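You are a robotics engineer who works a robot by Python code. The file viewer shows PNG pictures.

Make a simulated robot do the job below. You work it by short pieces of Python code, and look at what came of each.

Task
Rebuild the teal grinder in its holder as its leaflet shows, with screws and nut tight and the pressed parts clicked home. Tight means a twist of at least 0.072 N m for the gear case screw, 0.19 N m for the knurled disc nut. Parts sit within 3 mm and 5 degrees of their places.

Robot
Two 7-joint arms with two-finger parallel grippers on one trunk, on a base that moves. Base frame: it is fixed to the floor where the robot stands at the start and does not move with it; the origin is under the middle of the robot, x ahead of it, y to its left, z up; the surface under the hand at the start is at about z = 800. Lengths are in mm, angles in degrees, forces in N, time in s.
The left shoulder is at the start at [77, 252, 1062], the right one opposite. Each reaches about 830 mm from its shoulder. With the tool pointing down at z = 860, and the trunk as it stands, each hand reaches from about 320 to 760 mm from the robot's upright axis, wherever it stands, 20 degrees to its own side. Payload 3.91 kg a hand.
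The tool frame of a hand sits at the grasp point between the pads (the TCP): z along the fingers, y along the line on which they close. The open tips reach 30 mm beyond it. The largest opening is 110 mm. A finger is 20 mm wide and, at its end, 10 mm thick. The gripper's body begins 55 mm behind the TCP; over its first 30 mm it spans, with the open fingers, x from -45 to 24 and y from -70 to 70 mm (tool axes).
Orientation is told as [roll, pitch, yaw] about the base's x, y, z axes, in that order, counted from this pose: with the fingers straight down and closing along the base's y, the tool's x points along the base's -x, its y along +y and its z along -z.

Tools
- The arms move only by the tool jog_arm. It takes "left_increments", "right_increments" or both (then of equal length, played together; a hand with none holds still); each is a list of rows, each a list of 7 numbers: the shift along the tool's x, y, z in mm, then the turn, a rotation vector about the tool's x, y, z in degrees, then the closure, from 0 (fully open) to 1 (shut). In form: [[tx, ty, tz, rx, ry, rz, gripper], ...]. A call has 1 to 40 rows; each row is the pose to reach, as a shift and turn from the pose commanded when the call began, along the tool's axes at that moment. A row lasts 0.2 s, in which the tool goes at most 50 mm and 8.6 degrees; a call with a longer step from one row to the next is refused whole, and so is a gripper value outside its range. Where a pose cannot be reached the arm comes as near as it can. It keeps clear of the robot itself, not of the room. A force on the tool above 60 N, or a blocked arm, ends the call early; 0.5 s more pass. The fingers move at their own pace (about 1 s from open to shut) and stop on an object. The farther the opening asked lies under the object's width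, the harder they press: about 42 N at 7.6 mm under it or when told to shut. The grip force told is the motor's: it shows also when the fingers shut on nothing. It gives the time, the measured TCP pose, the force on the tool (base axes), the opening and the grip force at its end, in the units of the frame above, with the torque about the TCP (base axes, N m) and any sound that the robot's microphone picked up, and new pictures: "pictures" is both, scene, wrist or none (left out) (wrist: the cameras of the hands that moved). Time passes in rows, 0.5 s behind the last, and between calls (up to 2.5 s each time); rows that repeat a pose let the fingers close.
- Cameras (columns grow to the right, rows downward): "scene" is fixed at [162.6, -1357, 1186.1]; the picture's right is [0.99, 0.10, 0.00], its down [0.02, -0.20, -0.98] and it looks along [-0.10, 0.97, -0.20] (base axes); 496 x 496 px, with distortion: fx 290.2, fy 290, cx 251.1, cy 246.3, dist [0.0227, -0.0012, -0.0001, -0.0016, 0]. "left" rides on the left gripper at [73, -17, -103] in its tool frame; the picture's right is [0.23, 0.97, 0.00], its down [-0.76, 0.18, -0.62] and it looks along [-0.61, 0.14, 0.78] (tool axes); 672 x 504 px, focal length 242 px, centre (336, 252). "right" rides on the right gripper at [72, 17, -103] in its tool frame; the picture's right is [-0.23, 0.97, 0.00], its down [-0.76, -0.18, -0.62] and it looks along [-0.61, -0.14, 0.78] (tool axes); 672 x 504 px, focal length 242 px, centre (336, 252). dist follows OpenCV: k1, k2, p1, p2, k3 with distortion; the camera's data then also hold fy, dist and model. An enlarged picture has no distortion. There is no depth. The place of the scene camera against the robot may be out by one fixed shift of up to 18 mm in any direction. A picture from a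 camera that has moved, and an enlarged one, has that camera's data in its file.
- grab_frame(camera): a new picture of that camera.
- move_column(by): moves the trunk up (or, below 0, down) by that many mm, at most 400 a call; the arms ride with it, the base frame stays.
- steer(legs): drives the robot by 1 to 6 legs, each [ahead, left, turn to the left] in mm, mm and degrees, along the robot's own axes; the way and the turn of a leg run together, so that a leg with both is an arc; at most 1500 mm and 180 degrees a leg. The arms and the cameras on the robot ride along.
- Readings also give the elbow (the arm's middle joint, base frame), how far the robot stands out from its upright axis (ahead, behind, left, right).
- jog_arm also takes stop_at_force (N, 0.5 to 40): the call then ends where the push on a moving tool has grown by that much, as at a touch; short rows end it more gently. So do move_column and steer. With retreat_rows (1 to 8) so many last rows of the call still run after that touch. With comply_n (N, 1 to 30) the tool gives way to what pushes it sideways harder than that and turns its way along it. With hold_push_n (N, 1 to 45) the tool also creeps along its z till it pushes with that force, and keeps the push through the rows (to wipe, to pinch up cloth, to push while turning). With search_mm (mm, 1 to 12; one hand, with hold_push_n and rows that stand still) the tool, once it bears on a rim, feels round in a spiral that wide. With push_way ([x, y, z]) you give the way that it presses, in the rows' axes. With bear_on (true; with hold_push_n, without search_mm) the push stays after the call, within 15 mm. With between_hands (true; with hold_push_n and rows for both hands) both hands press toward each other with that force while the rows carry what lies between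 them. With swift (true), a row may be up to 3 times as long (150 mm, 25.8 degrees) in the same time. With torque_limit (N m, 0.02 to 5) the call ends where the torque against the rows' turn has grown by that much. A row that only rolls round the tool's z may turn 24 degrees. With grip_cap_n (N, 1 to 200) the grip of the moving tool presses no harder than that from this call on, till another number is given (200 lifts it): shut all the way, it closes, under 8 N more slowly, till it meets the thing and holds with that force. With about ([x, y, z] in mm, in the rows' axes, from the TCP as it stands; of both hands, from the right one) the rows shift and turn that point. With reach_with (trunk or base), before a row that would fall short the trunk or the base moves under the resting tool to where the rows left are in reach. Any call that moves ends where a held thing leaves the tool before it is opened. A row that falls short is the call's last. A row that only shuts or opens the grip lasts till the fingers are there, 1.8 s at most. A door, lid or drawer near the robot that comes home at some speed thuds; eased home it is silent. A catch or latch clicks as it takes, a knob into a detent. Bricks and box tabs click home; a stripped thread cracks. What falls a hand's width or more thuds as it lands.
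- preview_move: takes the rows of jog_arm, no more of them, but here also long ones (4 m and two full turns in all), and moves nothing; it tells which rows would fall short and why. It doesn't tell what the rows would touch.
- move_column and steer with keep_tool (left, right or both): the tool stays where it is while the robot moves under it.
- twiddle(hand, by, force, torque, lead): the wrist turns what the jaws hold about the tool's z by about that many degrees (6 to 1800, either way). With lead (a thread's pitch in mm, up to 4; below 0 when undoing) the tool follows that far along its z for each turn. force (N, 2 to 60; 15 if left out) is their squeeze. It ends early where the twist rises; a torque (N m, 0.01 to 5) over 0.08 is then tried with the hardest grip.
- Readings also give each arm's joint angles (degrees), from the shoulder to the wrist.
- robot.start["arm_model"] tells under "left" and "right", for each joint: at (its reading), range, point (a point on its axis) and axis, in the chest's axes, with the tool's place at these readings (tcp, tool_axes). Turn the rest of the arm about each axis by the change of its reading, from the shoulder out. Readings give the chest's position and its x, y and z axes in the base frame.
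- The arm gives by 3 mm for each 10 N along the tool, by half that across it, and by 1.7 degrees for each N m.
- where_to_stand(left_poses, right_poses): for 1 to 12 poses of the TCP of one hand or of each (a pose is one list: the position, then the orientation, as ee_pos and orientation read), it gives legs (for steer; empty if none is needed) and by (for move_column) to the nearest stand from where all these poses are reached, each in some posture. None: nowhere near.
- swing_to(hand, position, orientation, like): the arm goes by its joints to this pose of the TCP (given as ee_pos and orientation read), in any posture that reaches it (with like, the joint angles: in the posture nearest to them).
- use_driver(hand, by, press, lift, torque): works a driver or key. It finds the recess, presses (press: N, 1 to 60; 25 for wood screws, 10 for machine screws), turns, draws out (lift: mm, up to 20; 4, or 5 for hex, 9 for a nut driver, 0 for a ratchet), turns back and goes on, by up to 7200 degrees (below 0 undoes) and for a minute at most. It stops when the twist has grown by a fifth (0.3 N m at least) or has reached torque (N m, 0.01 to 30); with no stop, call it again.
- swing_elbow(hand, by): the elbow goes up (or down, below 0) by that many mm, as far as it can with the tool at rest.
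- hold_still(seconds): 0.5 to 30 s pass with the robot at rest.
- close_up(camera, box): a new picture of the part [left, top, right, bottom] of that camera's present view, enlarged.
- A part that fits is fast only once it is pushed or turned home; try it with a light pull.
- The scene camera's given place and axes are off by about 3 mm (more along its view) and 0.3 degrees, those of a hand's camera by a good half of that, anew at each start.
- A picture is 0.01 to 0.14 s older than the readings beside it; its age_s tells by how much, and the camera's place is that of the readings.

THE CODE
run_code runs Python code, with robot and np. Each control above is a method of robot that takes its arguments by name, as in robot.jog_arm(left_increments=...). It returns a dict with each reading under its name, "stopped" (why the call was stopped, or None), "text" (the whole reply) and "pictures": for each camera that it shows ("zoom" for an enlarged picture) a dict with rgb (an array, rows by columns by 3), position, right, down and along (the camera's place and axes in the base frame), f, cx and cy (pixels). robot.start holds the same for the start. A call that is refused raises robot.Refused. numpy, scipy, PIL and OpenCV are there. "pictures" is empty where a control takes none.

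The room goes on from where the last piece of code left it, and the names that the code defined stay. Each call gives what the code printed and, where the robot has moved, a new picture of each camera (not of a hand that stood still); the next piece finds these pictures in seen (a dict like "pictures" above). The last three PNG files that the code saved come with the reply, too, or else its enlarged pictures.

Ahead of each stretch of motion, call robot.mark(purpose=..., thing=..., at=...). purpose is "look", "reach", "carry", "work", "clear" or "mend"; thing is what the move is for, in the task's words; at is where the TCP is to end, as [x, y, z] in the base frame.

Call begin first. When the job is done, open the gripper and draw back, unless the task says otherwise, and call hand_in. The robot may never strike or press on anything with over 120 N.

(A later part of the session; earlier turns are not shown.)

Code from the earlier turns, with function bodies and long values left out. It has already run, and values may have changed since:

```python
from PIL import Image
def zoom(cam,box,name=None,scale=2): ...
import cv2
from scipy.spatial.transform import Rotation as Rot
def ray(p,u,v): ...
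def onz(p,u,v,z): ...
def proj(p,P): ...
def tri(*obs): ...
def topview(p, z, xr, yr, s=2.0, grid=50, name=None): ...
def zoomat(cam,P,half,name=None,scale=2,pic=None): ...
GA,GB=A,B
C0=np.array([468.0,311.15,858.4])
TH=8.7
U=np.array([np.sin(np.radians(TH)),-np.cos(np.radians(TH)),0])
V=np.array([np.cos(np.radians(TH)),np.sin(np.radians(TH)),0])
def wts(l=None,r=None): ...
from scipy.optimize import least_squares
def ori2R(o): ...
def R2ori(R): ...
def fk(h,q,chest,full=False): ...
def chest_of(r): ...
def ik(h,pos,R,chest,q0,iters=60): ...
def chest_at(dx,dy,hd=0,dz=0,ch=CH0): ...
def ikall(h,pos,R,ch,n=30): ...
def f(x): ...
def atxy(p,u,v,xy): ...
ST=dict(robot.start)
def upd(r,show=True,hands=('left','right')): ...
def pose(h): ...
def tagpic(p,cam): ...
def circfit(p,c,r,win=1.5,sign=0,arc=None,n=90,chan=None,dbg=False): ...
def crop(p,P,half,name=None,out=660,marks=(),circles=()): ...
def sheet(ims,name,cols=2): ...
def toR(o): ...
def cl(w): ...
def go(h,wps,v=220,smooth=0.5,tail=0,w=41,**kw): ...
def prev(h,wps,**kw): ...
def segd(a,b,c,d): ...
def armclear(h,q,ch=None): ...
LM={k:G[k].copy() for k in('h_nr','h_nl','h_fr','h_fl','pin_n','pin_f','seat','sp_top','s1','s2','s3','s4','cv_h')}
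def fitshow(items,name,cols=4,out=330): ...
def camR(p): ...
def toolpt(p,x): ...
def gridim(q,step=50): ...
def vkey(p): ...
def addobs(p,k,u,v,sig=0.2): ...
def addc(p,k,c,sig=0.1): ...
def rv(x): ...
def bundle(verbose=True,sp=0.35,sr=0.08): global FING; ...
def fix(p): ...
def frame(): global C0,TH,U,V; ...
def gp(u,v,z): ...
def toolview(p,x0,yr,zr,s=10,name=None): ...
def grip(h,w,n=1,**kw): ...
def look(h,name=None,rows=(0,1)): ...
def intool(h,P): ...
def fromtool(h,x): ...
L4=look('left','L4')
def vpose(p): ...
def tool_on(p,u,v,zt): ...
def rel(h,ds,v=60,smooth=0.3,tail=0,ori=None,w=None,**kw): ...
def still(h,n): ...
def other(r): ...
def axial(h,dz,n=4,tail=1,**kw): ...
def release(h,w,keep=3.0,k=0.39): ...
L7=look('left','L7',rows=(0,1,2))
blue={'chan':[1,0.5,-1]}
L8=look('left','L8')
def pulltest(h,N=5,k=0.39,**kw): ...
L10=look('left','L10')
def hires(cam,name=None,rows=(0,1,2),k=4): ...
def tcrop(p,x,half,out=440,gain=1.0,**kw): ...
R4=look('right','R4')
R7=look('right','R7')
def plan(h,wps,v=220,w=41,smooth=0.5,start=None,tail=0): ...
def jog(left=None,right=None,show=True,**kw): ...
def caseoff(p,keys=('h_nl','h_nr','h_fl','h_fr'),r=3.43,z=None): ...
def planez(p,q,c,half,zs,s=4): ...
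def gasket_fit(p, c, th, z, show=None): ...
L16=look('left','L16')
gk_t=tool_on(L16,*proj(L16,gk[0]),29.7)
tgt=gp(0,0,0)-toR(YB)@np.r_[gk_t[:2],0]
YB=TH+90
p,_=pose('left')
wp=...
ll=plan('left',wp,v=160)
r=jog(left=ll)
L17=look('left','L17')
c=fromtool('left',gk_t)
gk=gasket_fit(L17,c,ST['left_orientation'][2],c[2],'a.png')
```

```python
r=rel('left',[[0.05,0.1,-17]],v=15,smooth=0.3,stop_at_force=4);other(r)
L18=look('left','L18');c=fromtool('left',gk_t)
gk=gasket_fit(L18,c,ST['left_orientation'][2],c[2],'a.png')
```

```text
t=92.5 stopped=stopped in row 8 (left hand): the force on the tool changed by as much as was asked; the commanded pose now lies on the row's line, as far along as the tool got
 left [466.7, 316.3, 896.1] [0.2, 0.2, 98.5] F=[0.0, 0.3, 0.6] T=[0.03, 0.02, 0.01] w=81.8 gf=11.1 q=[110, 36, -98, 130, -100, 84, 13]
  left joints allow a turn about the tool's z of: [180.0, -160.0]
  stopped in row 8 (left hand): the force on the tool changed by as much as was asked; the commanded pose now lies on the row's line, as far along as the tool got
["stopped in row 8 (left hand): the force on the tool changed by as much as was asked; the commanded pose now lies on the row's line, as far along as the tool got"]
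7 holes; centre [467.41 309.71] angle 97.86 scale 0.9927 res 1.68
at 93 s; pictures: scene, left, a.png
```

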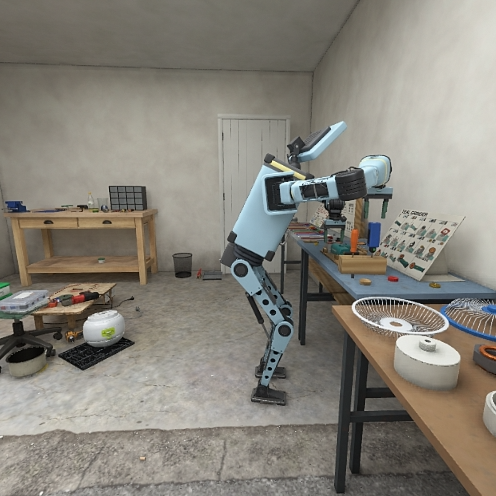

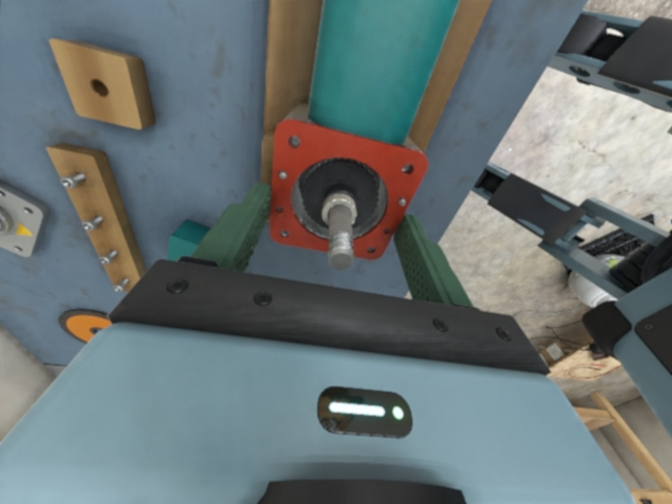

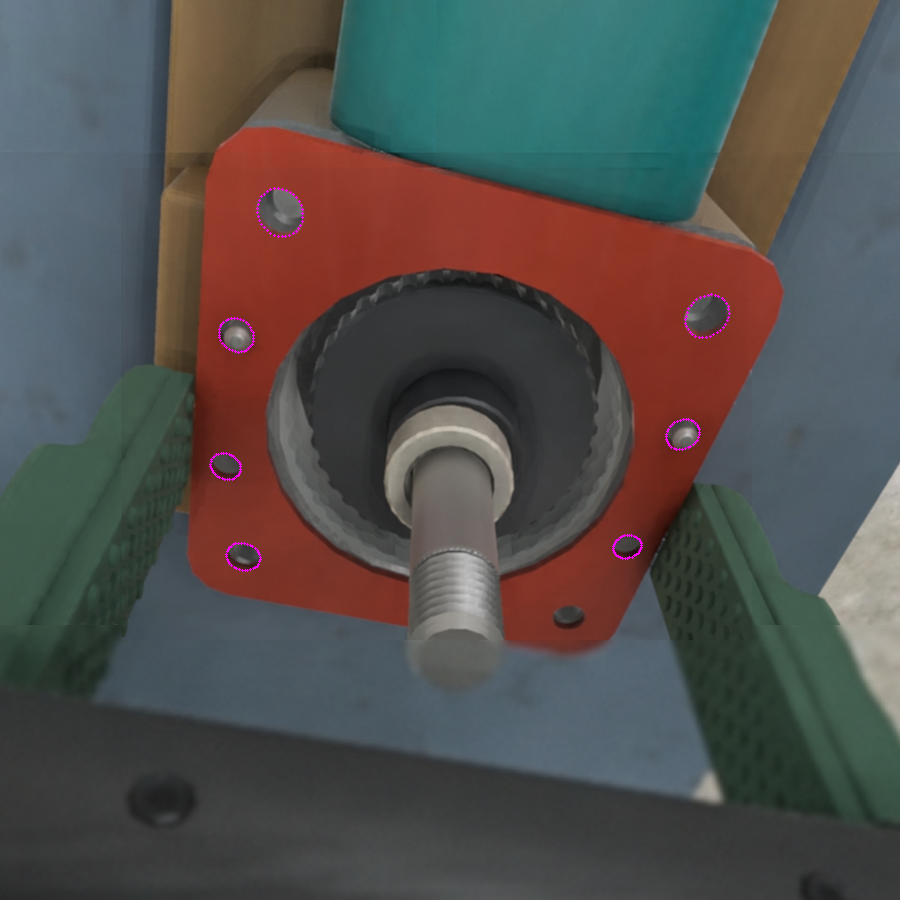

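```python
GH=[(31,31,3.1),(31,-31,3.1),(-31,31,3.1),(-31,-31,3.1),(12,35.5,2.5),(-12,35.5,2.5),(12,-35.5,2.5),(-12,-35.5,2.5)]
def pnp(p,M,uv,c0,th0):
    def f(x): return (proj(p,x[:3]+(rv(x[3:])@Rot.from_euler('z',th0,degrees=True).as_matrix()@np.array(M,float).T).T)-uv).ravel()
    s=least_squares(f,np.r_[c0,0,0,0],loss='soft_l1');R=rv(s.x[3:])@Rot.from_euler('z',th0,degrees=True).as_matrix()
    return s.x[:3],R,np.abs(s.fun).max()
def gasket_pnp(p,c,th,H=GH,chan=[1,-0.5,-0.5],R=None):
    R=Rot.from_euler('z',th,degrees=True).as_matrix() if R is None else R
    for it in range(2):
        M=[];uv=[]
        for x,y,r in H:
            cc,rr_,e=circfit(p,c+R@[x,y,0],r,2.0 if it==0 else 1.0,chan=chan)
            if abs(rr_-r)<0.3 and e<0.1: M.append((x,y,0));uv.append(proj(p,cc))
        c,R,e=pnp(p,M,np.array(uv),c,th)
    print(len(M),'pts centre',c.round(2),'tilt/yaw',Rot.from_matrix(R).as_euler('xyz',degrees=True).round(2),'res px',round(e,2));return c,R
c,R=gasket_pnp(L18,gk[0],98.5)
print('rear edge',(c+R@[-41,0,0]).round(1),'front',(c+R@[41,0,0]).round(1),'pin holes',(c+R@[-12,35.5,0]).round(1),(c+R@[-12,-35.5,0]).round(1))
print(circfit(L18,gp(0,0,876.3),10,1.5,arc=(130,410),sign=-1),circfit(L18,gp(0,0,919),4.95,1.5))
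q=crop(L18,gk[0],480,out=900);print(onz(q,237,337,869),onz(q,683,438,869),LM['pin_f'],LM['pin_n'])
```

```text
8 pts centre [467.61 309.56 867.  ] tilt/yaw [ 0.17  5.65 98.41] res px 1.02
rear edge [473.6 269.2 871. ] front [461.6 349.9 863. ] pin holes [434.2 292.6 868.3] [504.5 302.9 868.1]
(array([467.30014712, 310.749101  , 876.3       ]), np.float64(10.103897860868646), 0.029522975360136684) (array([467.10392712, 309.98931256, 919.        ]), np.float64(4.901921879236916), 0.07547196206817558)
[504.24333971 302.80672963 869.        ] [434.13503868 292.95337133 869.        ] [503.11521024 302.45620417 869.00386671] [433.0896955  292.00624866 868.96159967]
at 93 s; pictures: none, as the robot has not moved
```

```python
d=-1.1*U
r=rel('left',[d+[0,0,0.2],d+[0,0,-7]],v=8,smooth=0.2,stop_at_force=6);other(r)
L19=look('left','L19');c=fromtool('left',gk_t)
c,R=gasket_pnp(L19,c,98.5);sheet([crop(L19,c,480,out=900)],'a.png',1)
```

```text
t=94.0 stopped=stopped in row 5 (left hand): the force on the tool changed by as much as was asked; the commanded pose now lies on the row's line, as far along as the tool got
 left [466.9, 316.7, 896.0] [0.2, 0.2, 98.5] F=[0.3, -0.5, -0.2] T=[0.03, -0.01, -0.02] w=81.8 gf=11.9 q=[110, 36, -98, 130, -100, 84, 13]
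  left joints allow a turn about the tool's z of: [180.0, -160.0]
  stopped in row 5 (left hand): the force on the tool changed by as much as was asked; the commanded pose now lies on the row's line, as far along as the tool got
["stopped in row 5 (left hand): the force on the tool changed by as much as was asked; the commanded pose now lies on the row's line, as far along as the tool got"]
8 pts centre [467.81 309.94 866.91] tilt/yaw [ 0.19  5.58 98.43] res px 0.69
at 94 s; pictures: scene, a.png
```

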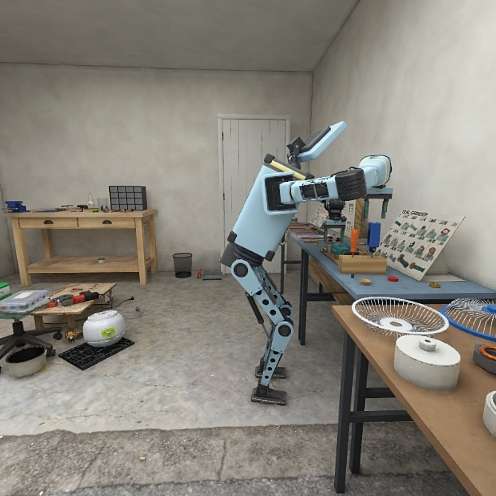

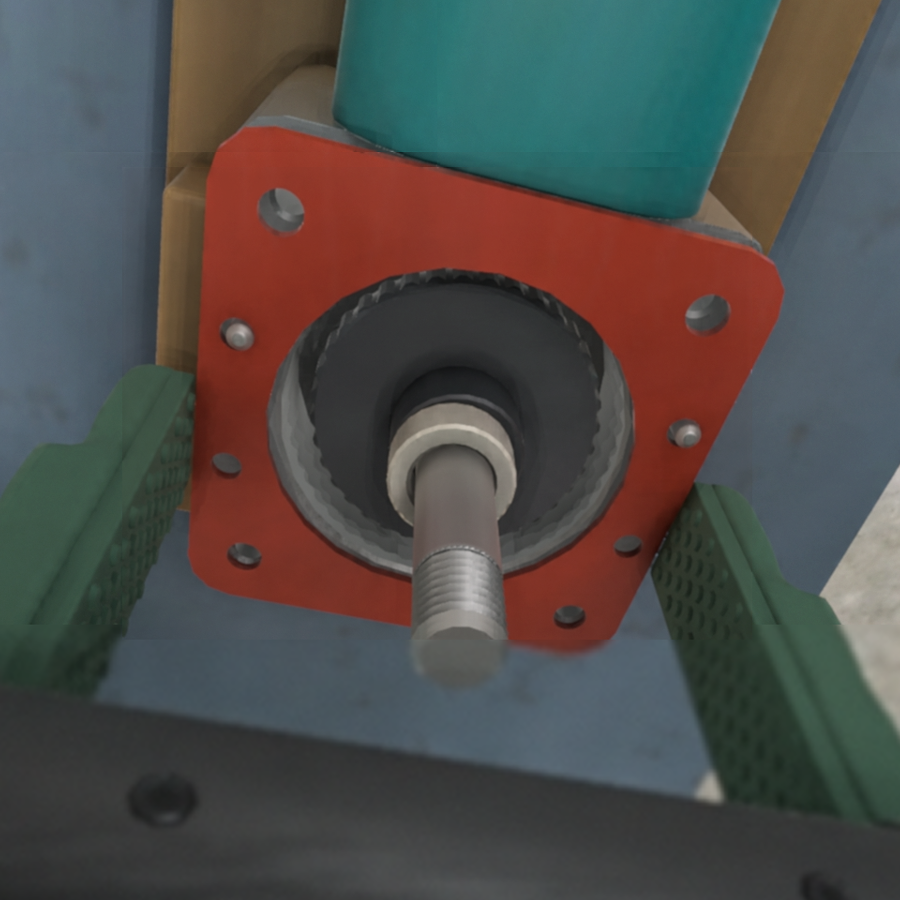

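```python
def gview(p,z,ur,vr,s=14,name=None,grid=5):
    Uu=ur[0]+(np.arange(int((ur[1]-ur[0])*s))+.5)/s;Vv=vr[1]-(np.arange(int((vr[1]-vr[0])*s))+.5)/s
    UU,VV=np.meshgrid(Uu,Vv);P=C0+UU[...,None]*U+VV[...,None]*V;P[...,2]=z
    uv=(proj(p,P)-.5).astype(np.float32);im=cv2.remap(p['rgb'],uv[...,0],uv[...,1],cv2.INTER_CUBIC);ov=im.copy()
    for u in np.arange(np.ceil(ur[0]/grid)*grid,ur[1],grid):
        c=int((u-ur[0])*s);cv2.line(ov,(c,0),(c,im.shape[0]),(255,255,0),1);[cv2.putText(m,'%g'%u,(c+2,12),0,.4,(255,255,0),1) for m in(im,ov)]
    for v in np.arange(np.ceil(vr[0]/grid)*grid,vr[1],grid):
        c=int((vr[1]-v)*s);cv2.line(ov,(0,c),(im.shape[1],c),(255,255,0),1);[cv2.putText(m,'%g'%v,(2,c-2),0,.4,(255,255,0),1) for m in(im,ov)]
    im=cv2.addWeighted(im,.75,ov,.25,0)
    if name: Image.fromarray(im).save(name)
    return im
for p in(GA,GB,R4,R7,L4,L8,L10): fix(p)
sheet([gview(p,z,(25,55),(-45,45),11) for p,z in((L8,868),(R7,868),(GA,868),(L10,868))],'a.png',4)
sheet([gview(p,z,(25,55),(-45,45),11) for p,z in((L8,860.7),(R7,860.7),(GA,860.7),(L10,860.7))],'b.png',4)
```

```text
at 94 s; pictures: a.png, b.png
```

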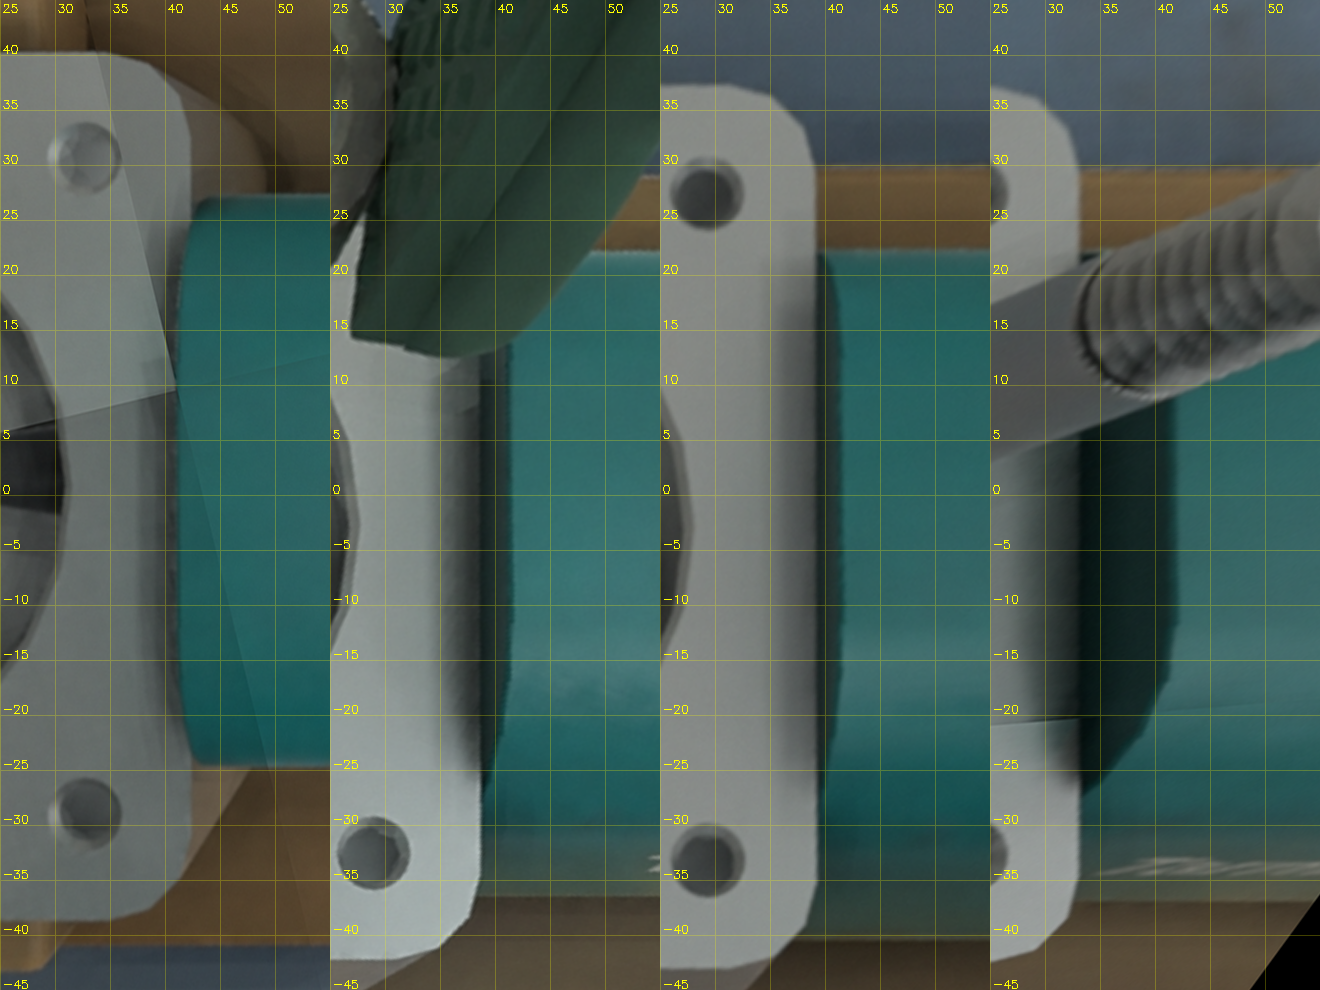

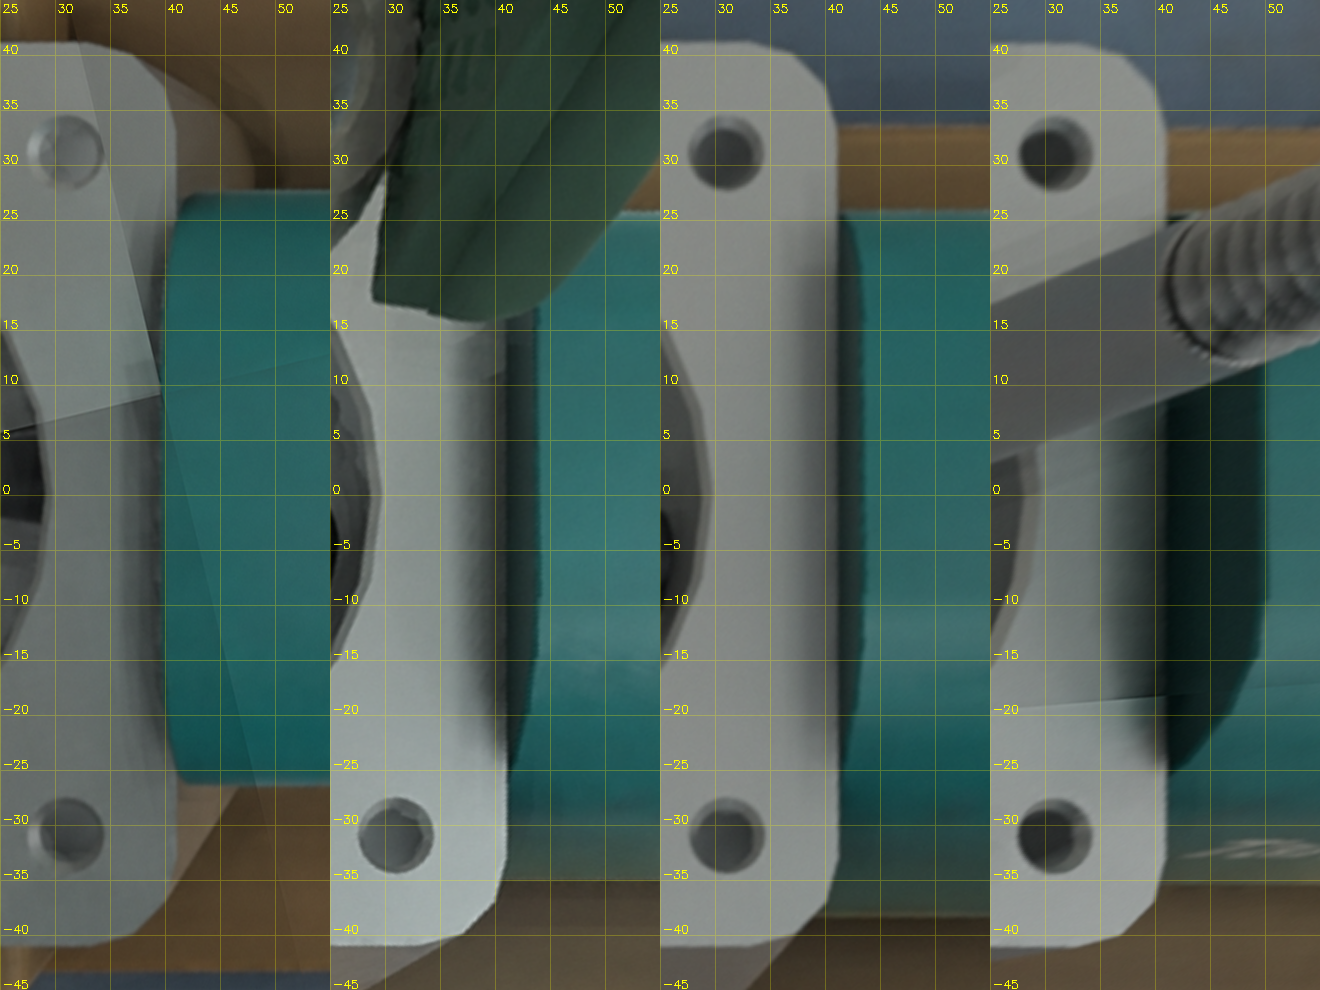

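```python
q=crop(L19,c,480,out=900);pf,pn=onz(q,238,336,869),onz(q,687,436,869)
hf,hn=c+R@[-12,35.5,0],c+R@[-12,-35.5,0]
print('hole - pin (U,V):',[((h-p_)@U).round(2) for h,p_ in((hf,pf),(hn,pn))],[((h-p_)@V).round(2) for h,p_ in((hf,pf),(hn,pn))])
d=-0.9*U-0.4*V
r=rel('left',[d+[0,0,0.6],d+[0,0,-7]],v=6,smooth=0.2,stop_at_force=7);other(r)
L20=look('left','L20');c=fromtool('left',gk_t)
c,R=gasket_pnp(L20,c,98.5);sheet([crop(L20,c,480,out=900)],'a.png',1)
```

```text
hole - pin (U,V): [np.float64(-0.27), np.float64(0.07)] [np.float64(-70.7), np.float64(71.41)]
t=96.5 stopped=stopped in row 9 (left hand): the force on the tool changed by as much as was asked; the commanded pose now lies on the row's line, as far along as the tool got
 left [464.6, 318.2, 891.4] [0.2, 0.3, 98.5] F=[1.2, -2.6, 1.2] T=[-0.06, -0.01, -0.01] w=81.8 gf=11.6 q=[110, 36, -98, 130, -101, 84, 13]
  left joints allow a turn about the tool's z of: [180.0, -160.0]
  stopped in row 9 (left hand): the force on the tool changed by as much as was asked; the commanded pose now lies on the row's line, as far along as the tool got
["stopped in row 9 (left hand): the force on the tool changed by as much as was asked; the commanded pose now lies on the row's line, as far along as the tool got"]
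8 pts centre [465.57 311.2  862.21] tilt/yaw [ 0.15  0.77 98.41] res px 0.71
at 96 s; pictures: scene, left, a.png
```

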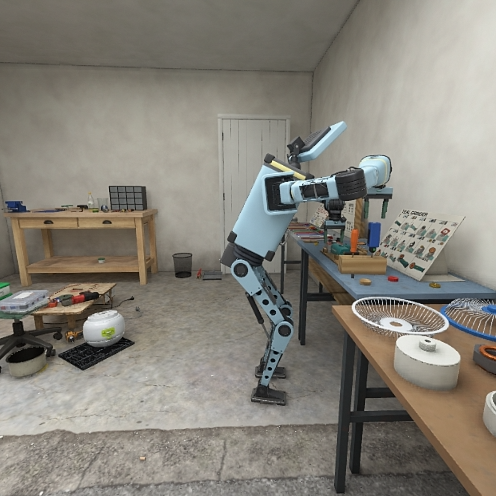

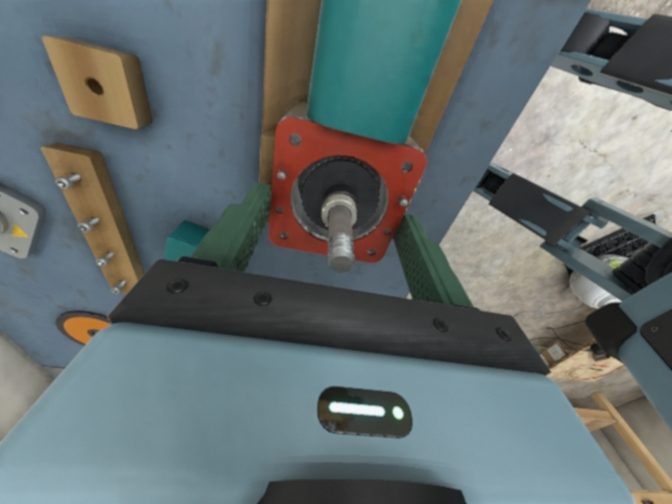

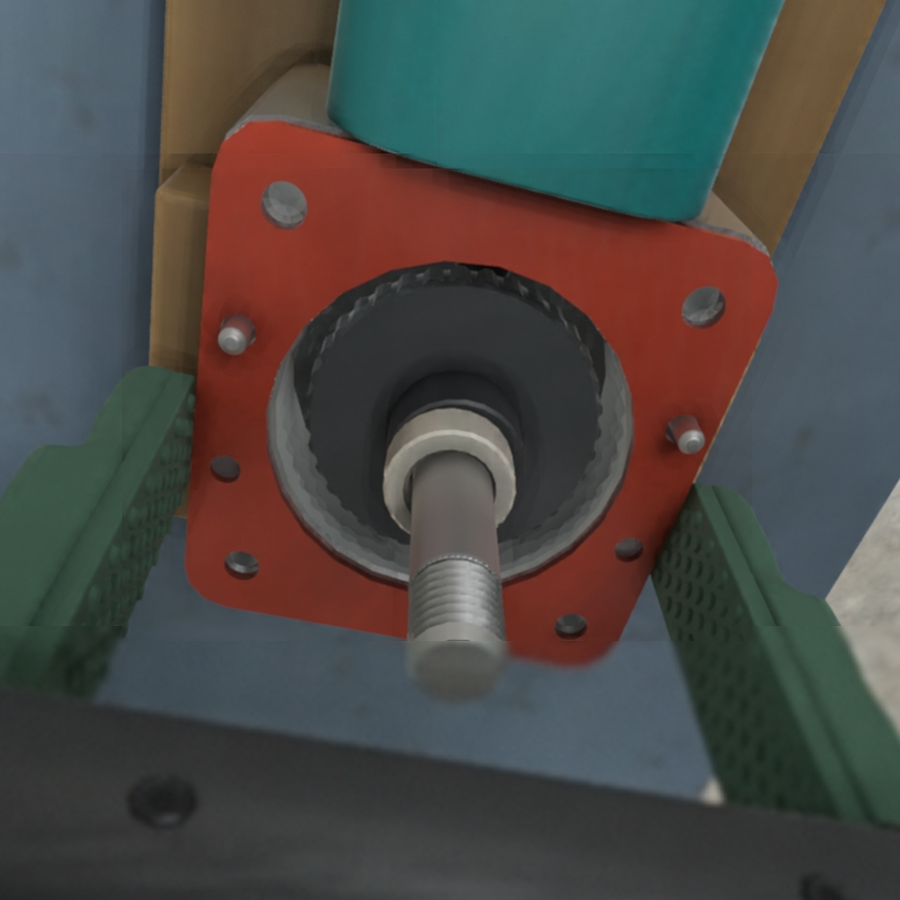

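```python
robot.mark(purpose='clear',thing='gasket',at=[465,318,965])
r=jog(left=[[0,0,0,0,0,0,cl(98)]],grip_cap_n=200);other(r)
p,_=pose('left')
robot.mark(purpose='reach',thing='gear case cover',at=[753.7,461.3,885])
go('left',[([p[0],p[1],965],None,98,160),([580,380,965],60,80),([730,455,920],0,62),([753.7,461.3,880],0,62,120)])
L21=look('left','L21')
sheet([crop(L21,[753.7,461.3,812],400,out=1000)],'a.png',1)
```

```text
t=97.0 stopped=None
 left [466.2, 319.3, 892.1] [0.2, 0.3, 98.5] F=[0.6, 0.1, -0.6] T=[-0.01, 0.01, 0.01] w=97.8 gf=0.1 q=[110, 37, -98, 130, -101, 84, 13]
  left_mean force: [0.3, -1.11, 0.17]
  right_mean force: [0.01, -0.05, -0.16]
  left joints allow a turn about the tool's z of: [180.0, -160.0]
[]
t=101.4 stopped=None
 left [752.9, 462.7, 877.9] [0.0, 0.4, -0.2] F=[-0.3, -0.1, 0.0] T=[-0.03, -0.01, -0.01] w=62.9 gf=0.0 q=[109, 30, -93, 60, -92, 82, -150]
  left joints allow a turn about the tool's z of: [20.0, -320.0]
at 101 s; pictures: scene, left, a.png
```

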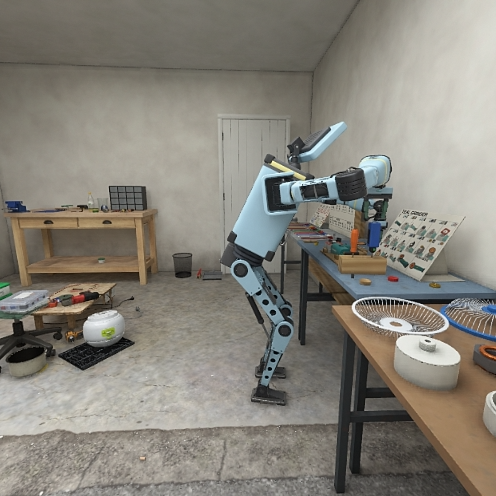

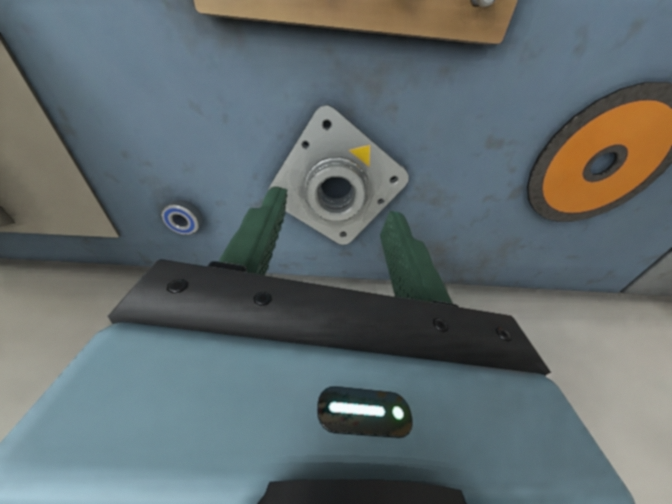

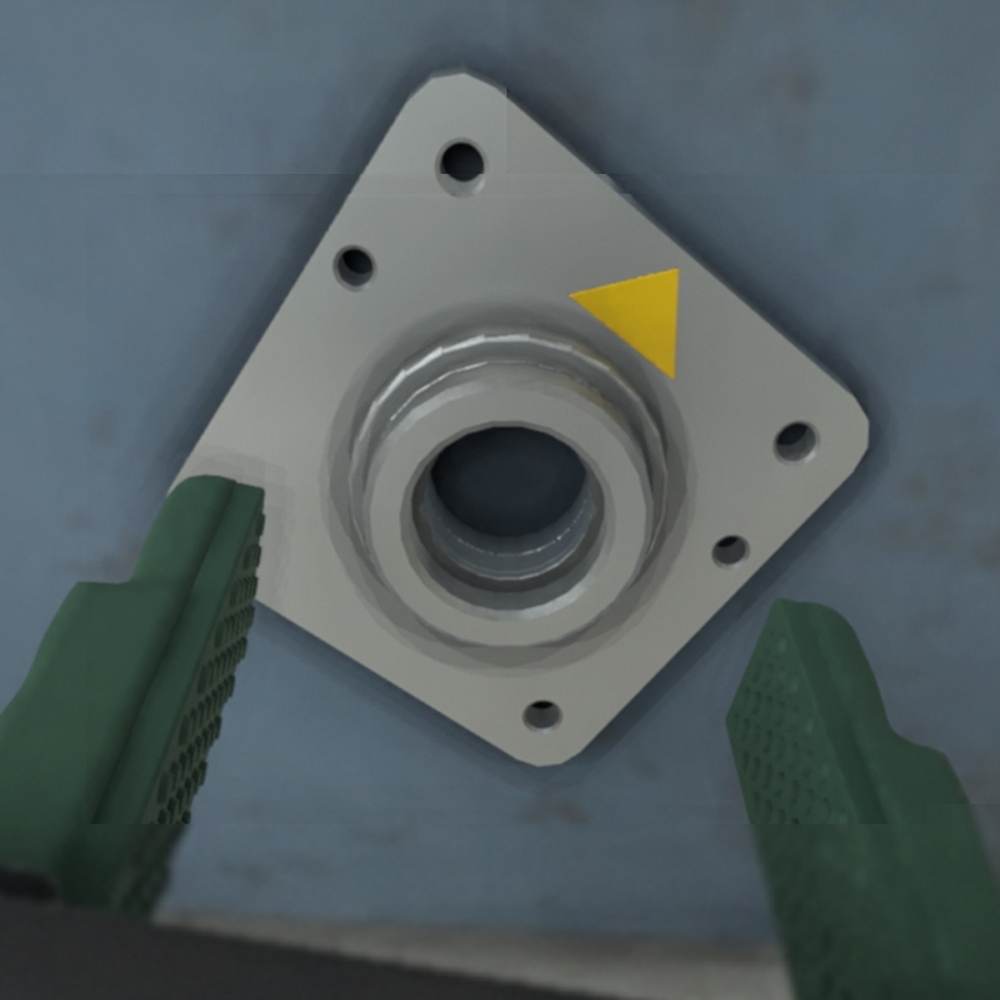

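```python
q=crop(L21,[753.7,461.3,812],400,out=1000)
CH=[(31,31),(31,-31),(-31,31),(-31,-31),(12,35.5),(12,-35.5)]   # x toward the triangle
M=[(31,31,0),(31,-31,0),(-31,-31,0),(12,35.5,0),(12,-35.5,0)]
uv=np.array([(462,167),(796,441),(542,716),(355,268),(730,551)],float)
c,R,e=pnp(q,M,uv,[753.7,461.3,806],156);print(c,Rot.from_matrix(R).as_euler('xyz',degrees=True),e)
F=fitshow([(L21,c+R@m,3.45 if abs(m[0])>20 else 3.0,0.8,{}) for m in np.array(M,float)]+[(L21,[c[0],c[1],826],20,2,{'arc':(-70,70)}),(L21,[c[0],c[1],826],15.3,1.5,{}),(L21,'bearing',11.9,1.5,blue),(L21,onz(L21,605*4,163*4,802),6.5,3,{})],'a.png',cols=3)
for x in F[5:7]: print(atxy(L21,*proj(L21,x[2]),c[:2]))
cvc,cvR=c,R
sheet([crop(L7,[753.7,461.3,815],200),crop(L8,[753.7,461.3,815],200)],'b.png')
```

```text
[752.93669106 462.35431632 806.32454768] [  0.59845899   0.5387782  155.69614216] 0.5830748746708423
0 [711.92437126 446.86275141 806.35682219] [712.09 446.87 806.36] 2.94 0.04
1 [737.44622395 503.36244794 805.70926765] [737.55 503.4  805.71] 2.94 0.03
2 [793.94901085 477.84588123 806.29227317] [794.2  478.02 806.29] 3.47 0.04
3 [727.38734891 434.94237396 806.5824851 ] [727.35 435.01 806.58] 2.39 0.03
4 [756.61398667 499.64363934 805.84093071] [756.6  499.58 805.84] 2.52 0.07
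5 [np.float64(752.936691058029), np.float64(462.35431631856693), 826] [751.2  461.97 826.  ] 19.23 0.05
6 [np.float64(752.936691058029), np.float64(462.35431631856693), 826] [751.72 461.97 826.  ] 14.73 0.1
7 bearing [807.45 342.99 811.49] 11.79 0.03
8 [692.35380772 652.03168711 802.        ] [693.1  651.83 802.  ] 8.24 0.04
[752.9 462.4 822.2]
[753.  462.2 823.3]
at 101 s; pictures: a.png, b.png
```

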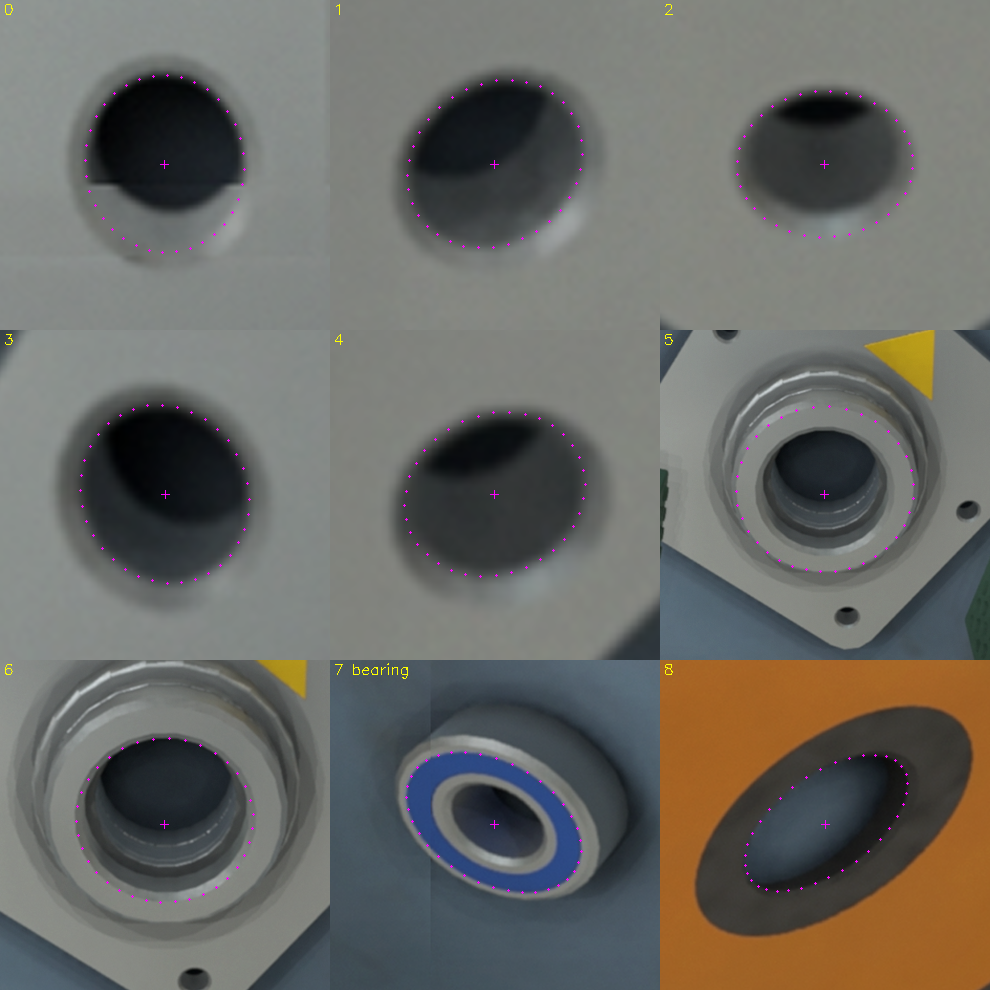

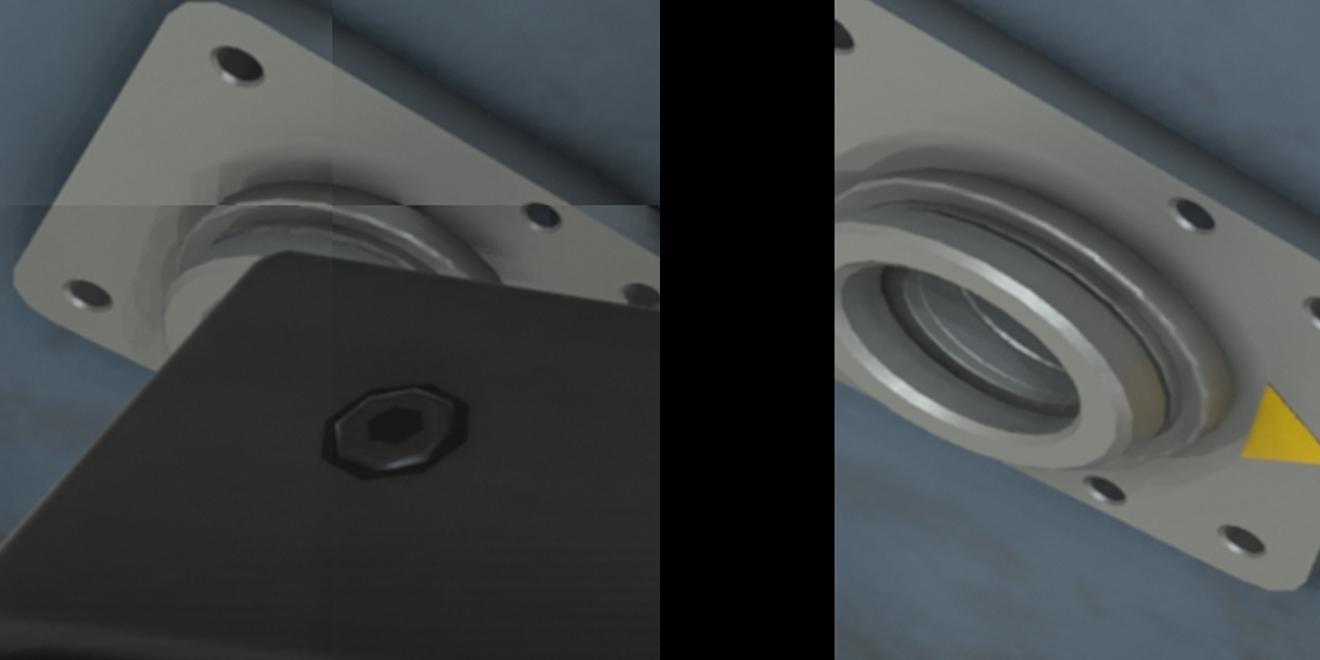

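```python
addc(*F[7],0.12)
robot.mark(purpose='reach',thing='gear case cover',at=[753,462.3,845.3])
p,_=pose('left')
go('left',[([752.9,462.3,845.3],None,52)],v=70,smooth=0.3)
grip('left',0)
L22=look('left','L22')
def cover_fit(p,c,R,show=None):
    M=[];uv=[];cs=[]
    for x,y in CH:
        r0=3.47 if abs(x)>20 else 3.0
        cc,rr_,e=circfit(p,c+R@[x,y,0],r0,1.3)
        if e<0.08 and abs(rr_-r0)<0.12: M.append((x,y,0));uv.append(proj(p,cc));cs.append((cc,rr_))
        elif e<0.08 and abs(rr_-(r0-0.52))<0.12: M.append((x,y,-0.3));uv.append(proj(p,cc));cs.append((cc,rr_))
    th=Rot.from_matrix(R).as_euler('xyz',degrees=True)[2]
    if show: sheet([crop(p,c,480,out=900,circles=cs)],show,1)
    c,R,e=pnp(p,M,np.array(uv),c,th)
    print(len(M),'pts centre',c.round(2),'tilt/yaw',Rot.from_matrix(R).as_euler('xyz',degrees=True).round(2),'res px',round(e,2));return c,R
c,R=cover_fit(L22,cvc,cvR,'a.png')
```

```text
t=102.9 stopped=None
 left [751.9, 461.3, 847.2] [-0.1, 0.4, -0.2] F=[-0.3, 0.5, -0.2] T=[0.02, 0.0, 0.0] w=51.8 gf=0.1 q=[106, 29, -94, 58, -92, 79, -150]
  left joints allow a turn about the tool's z of: [20.0, -320.0]
t=103.8 stopped=None
 left [752.0, 461.3, 847.2] [0.0, 0.3, 0.1] F=[0.3, -0.3, 0.0] T=[-0.02, 0.05, 0.01] w=40.9 gf=42.0 q=[106, 29, -94, 58, -92, 79, -150]
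  left_mean force: [0.03, 0.25, 0.17]
  right_mean force: [0.17, -0.27, 0.05]
  left joints allow a turn about the tool's z of: [20.0, -320.0]
3 pts centre [752.68 461.29 806.71] tilt/yaw [ 1.0000e-02 -1.1000e-01  1.5599e+02] res px 0.0
at 104 s; pictures: scene, left, a.png
```

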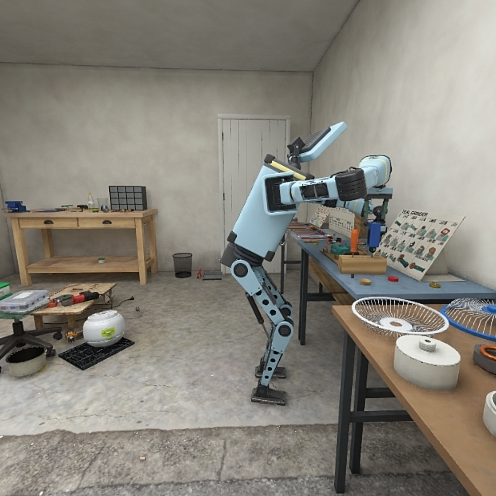

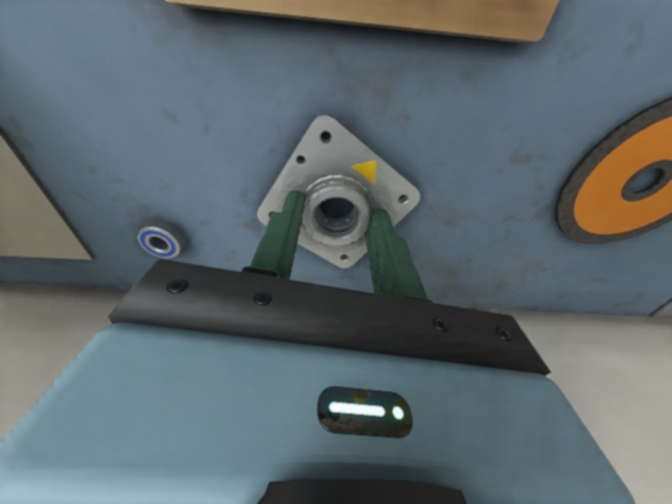

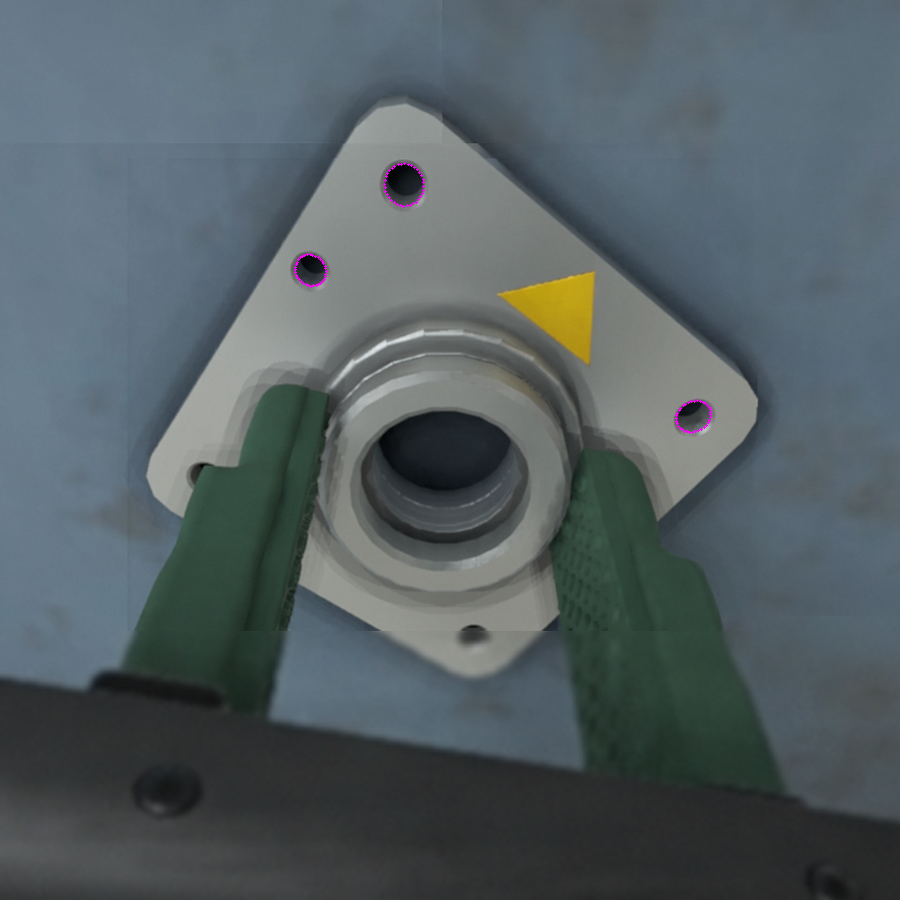

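```python
t,Rt=pose('left');cv_t=Rt.T@(c-t);cv_R=Rt.T@R;print(cv_t)
YC=TH-90+360-155.9
tgt=gp(0,0,0)-toR(YC)@np.r_[cv_t[:2],0]-0.3*U
robot.mark(purpose='carry',thing='gear case cover',at=[tgt[0],tgt[1],911])
wp=[([t[0],t[1],880],None,None,120),([700,445,950],25),([560,365,990],85),([tgt[0],tgt[1],988],YC),([tgt[0],tgt[1],975],YC,None,80)]
go('left',wp,v=200)
L23=look('left','L23');sheet([tcrop(L23,[0,0,50],480,out=900,circles=[(gp(0,0,919),6)])],'a.png',1)
print(fromtool('left',cv_t))
```

```text
[-8.92601190e-01 -1.40901860e-02  4.04839285e+01]
t=108.2 stopped=None
 left [466.7, 309.1, 974.6] [0.4, -0.3, 122.5] F=[0.0, -0.1, -1.6] T=[-0.01, 0.03, 0.0] w=40.9 gf=42.0 q=[120, 35, -92, 130, -86, 88, 38]
  left joints allow a turn about the tool's z of: [210.0, -130.0]
[465.88003863 309.88728776 934.12218824]
at 108 s; pictures: scene, left, a.png
```

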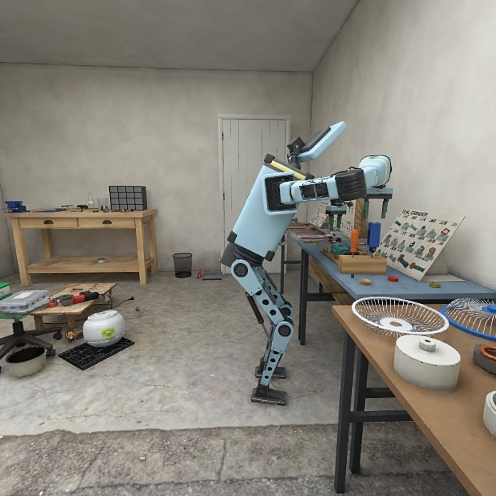

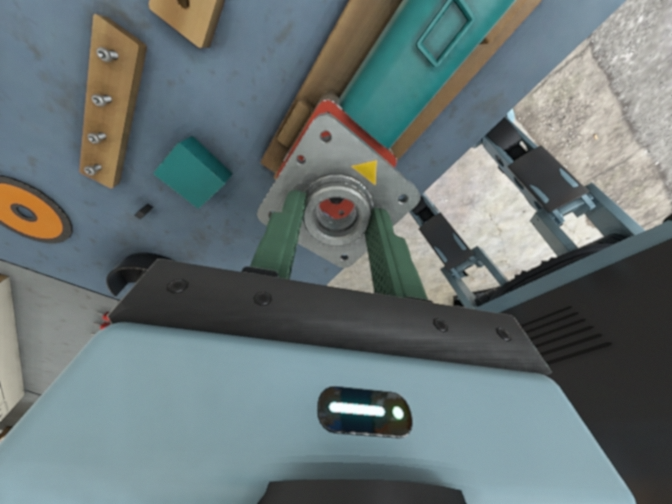

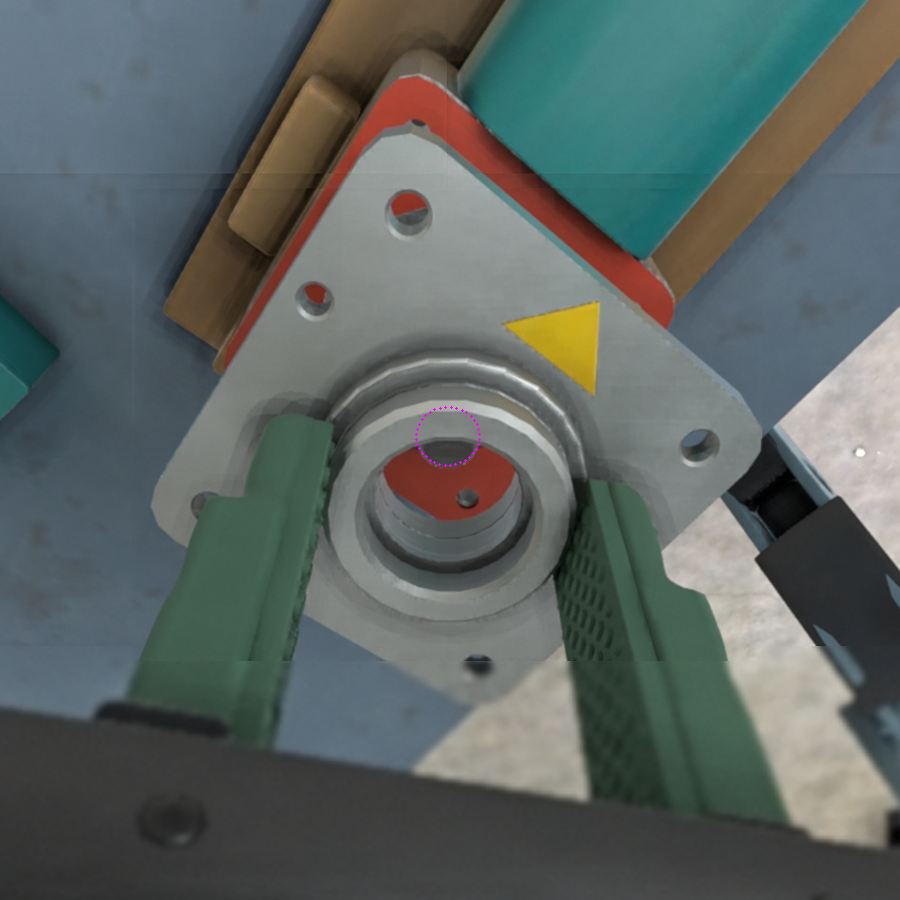

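```python
r=rel('left',[[0.4,-0.2,-44.5]],v=45,smooth=0.3);other(r)
L24=look('left','L24')
t,Rt=pose('left');c,R=cover_fit(L24,t+Rt@cv_t,Rt@cv_R)
F=fitshow([(L24,gp(0,0,919),4.95,1.5,{})],'b.png',cols=1)
sheet([tcrop(L24,[0,0,40],480,out=1000,circles=[(gp(0,0,919),4.95)])],'a.png',1)
print('cover by in-hand',t+Rt@cv_t)
```

```text
t=110.0 stopped=None
 left [468.0, 307.4, 929.6] [0.3, 0.1, 122.5] F=[-0.1, -0.6, -2.5] T=[0.03, 0.02, 0.0] w=40.9 gf=41.8 q=[115, 35, -95, 130, -94, 86, 38]
  left joints allow a turn about the tool's z of: [210.0, -130.0]
[]
2 pts centre [467.46 307.92 889.07] tilt/yaw [-3.000e-02 -0.000e+00 -8.161e+01] res px 0.0
0 [466.42183089 309.40192959 919.        ] [467.13 308.8  919.  ] 4.91 0.04
cover by in-hand [467.39147807 307.9868975  889.11505642]
at 110 s; pictures: scene, left, b.png, a.png
```

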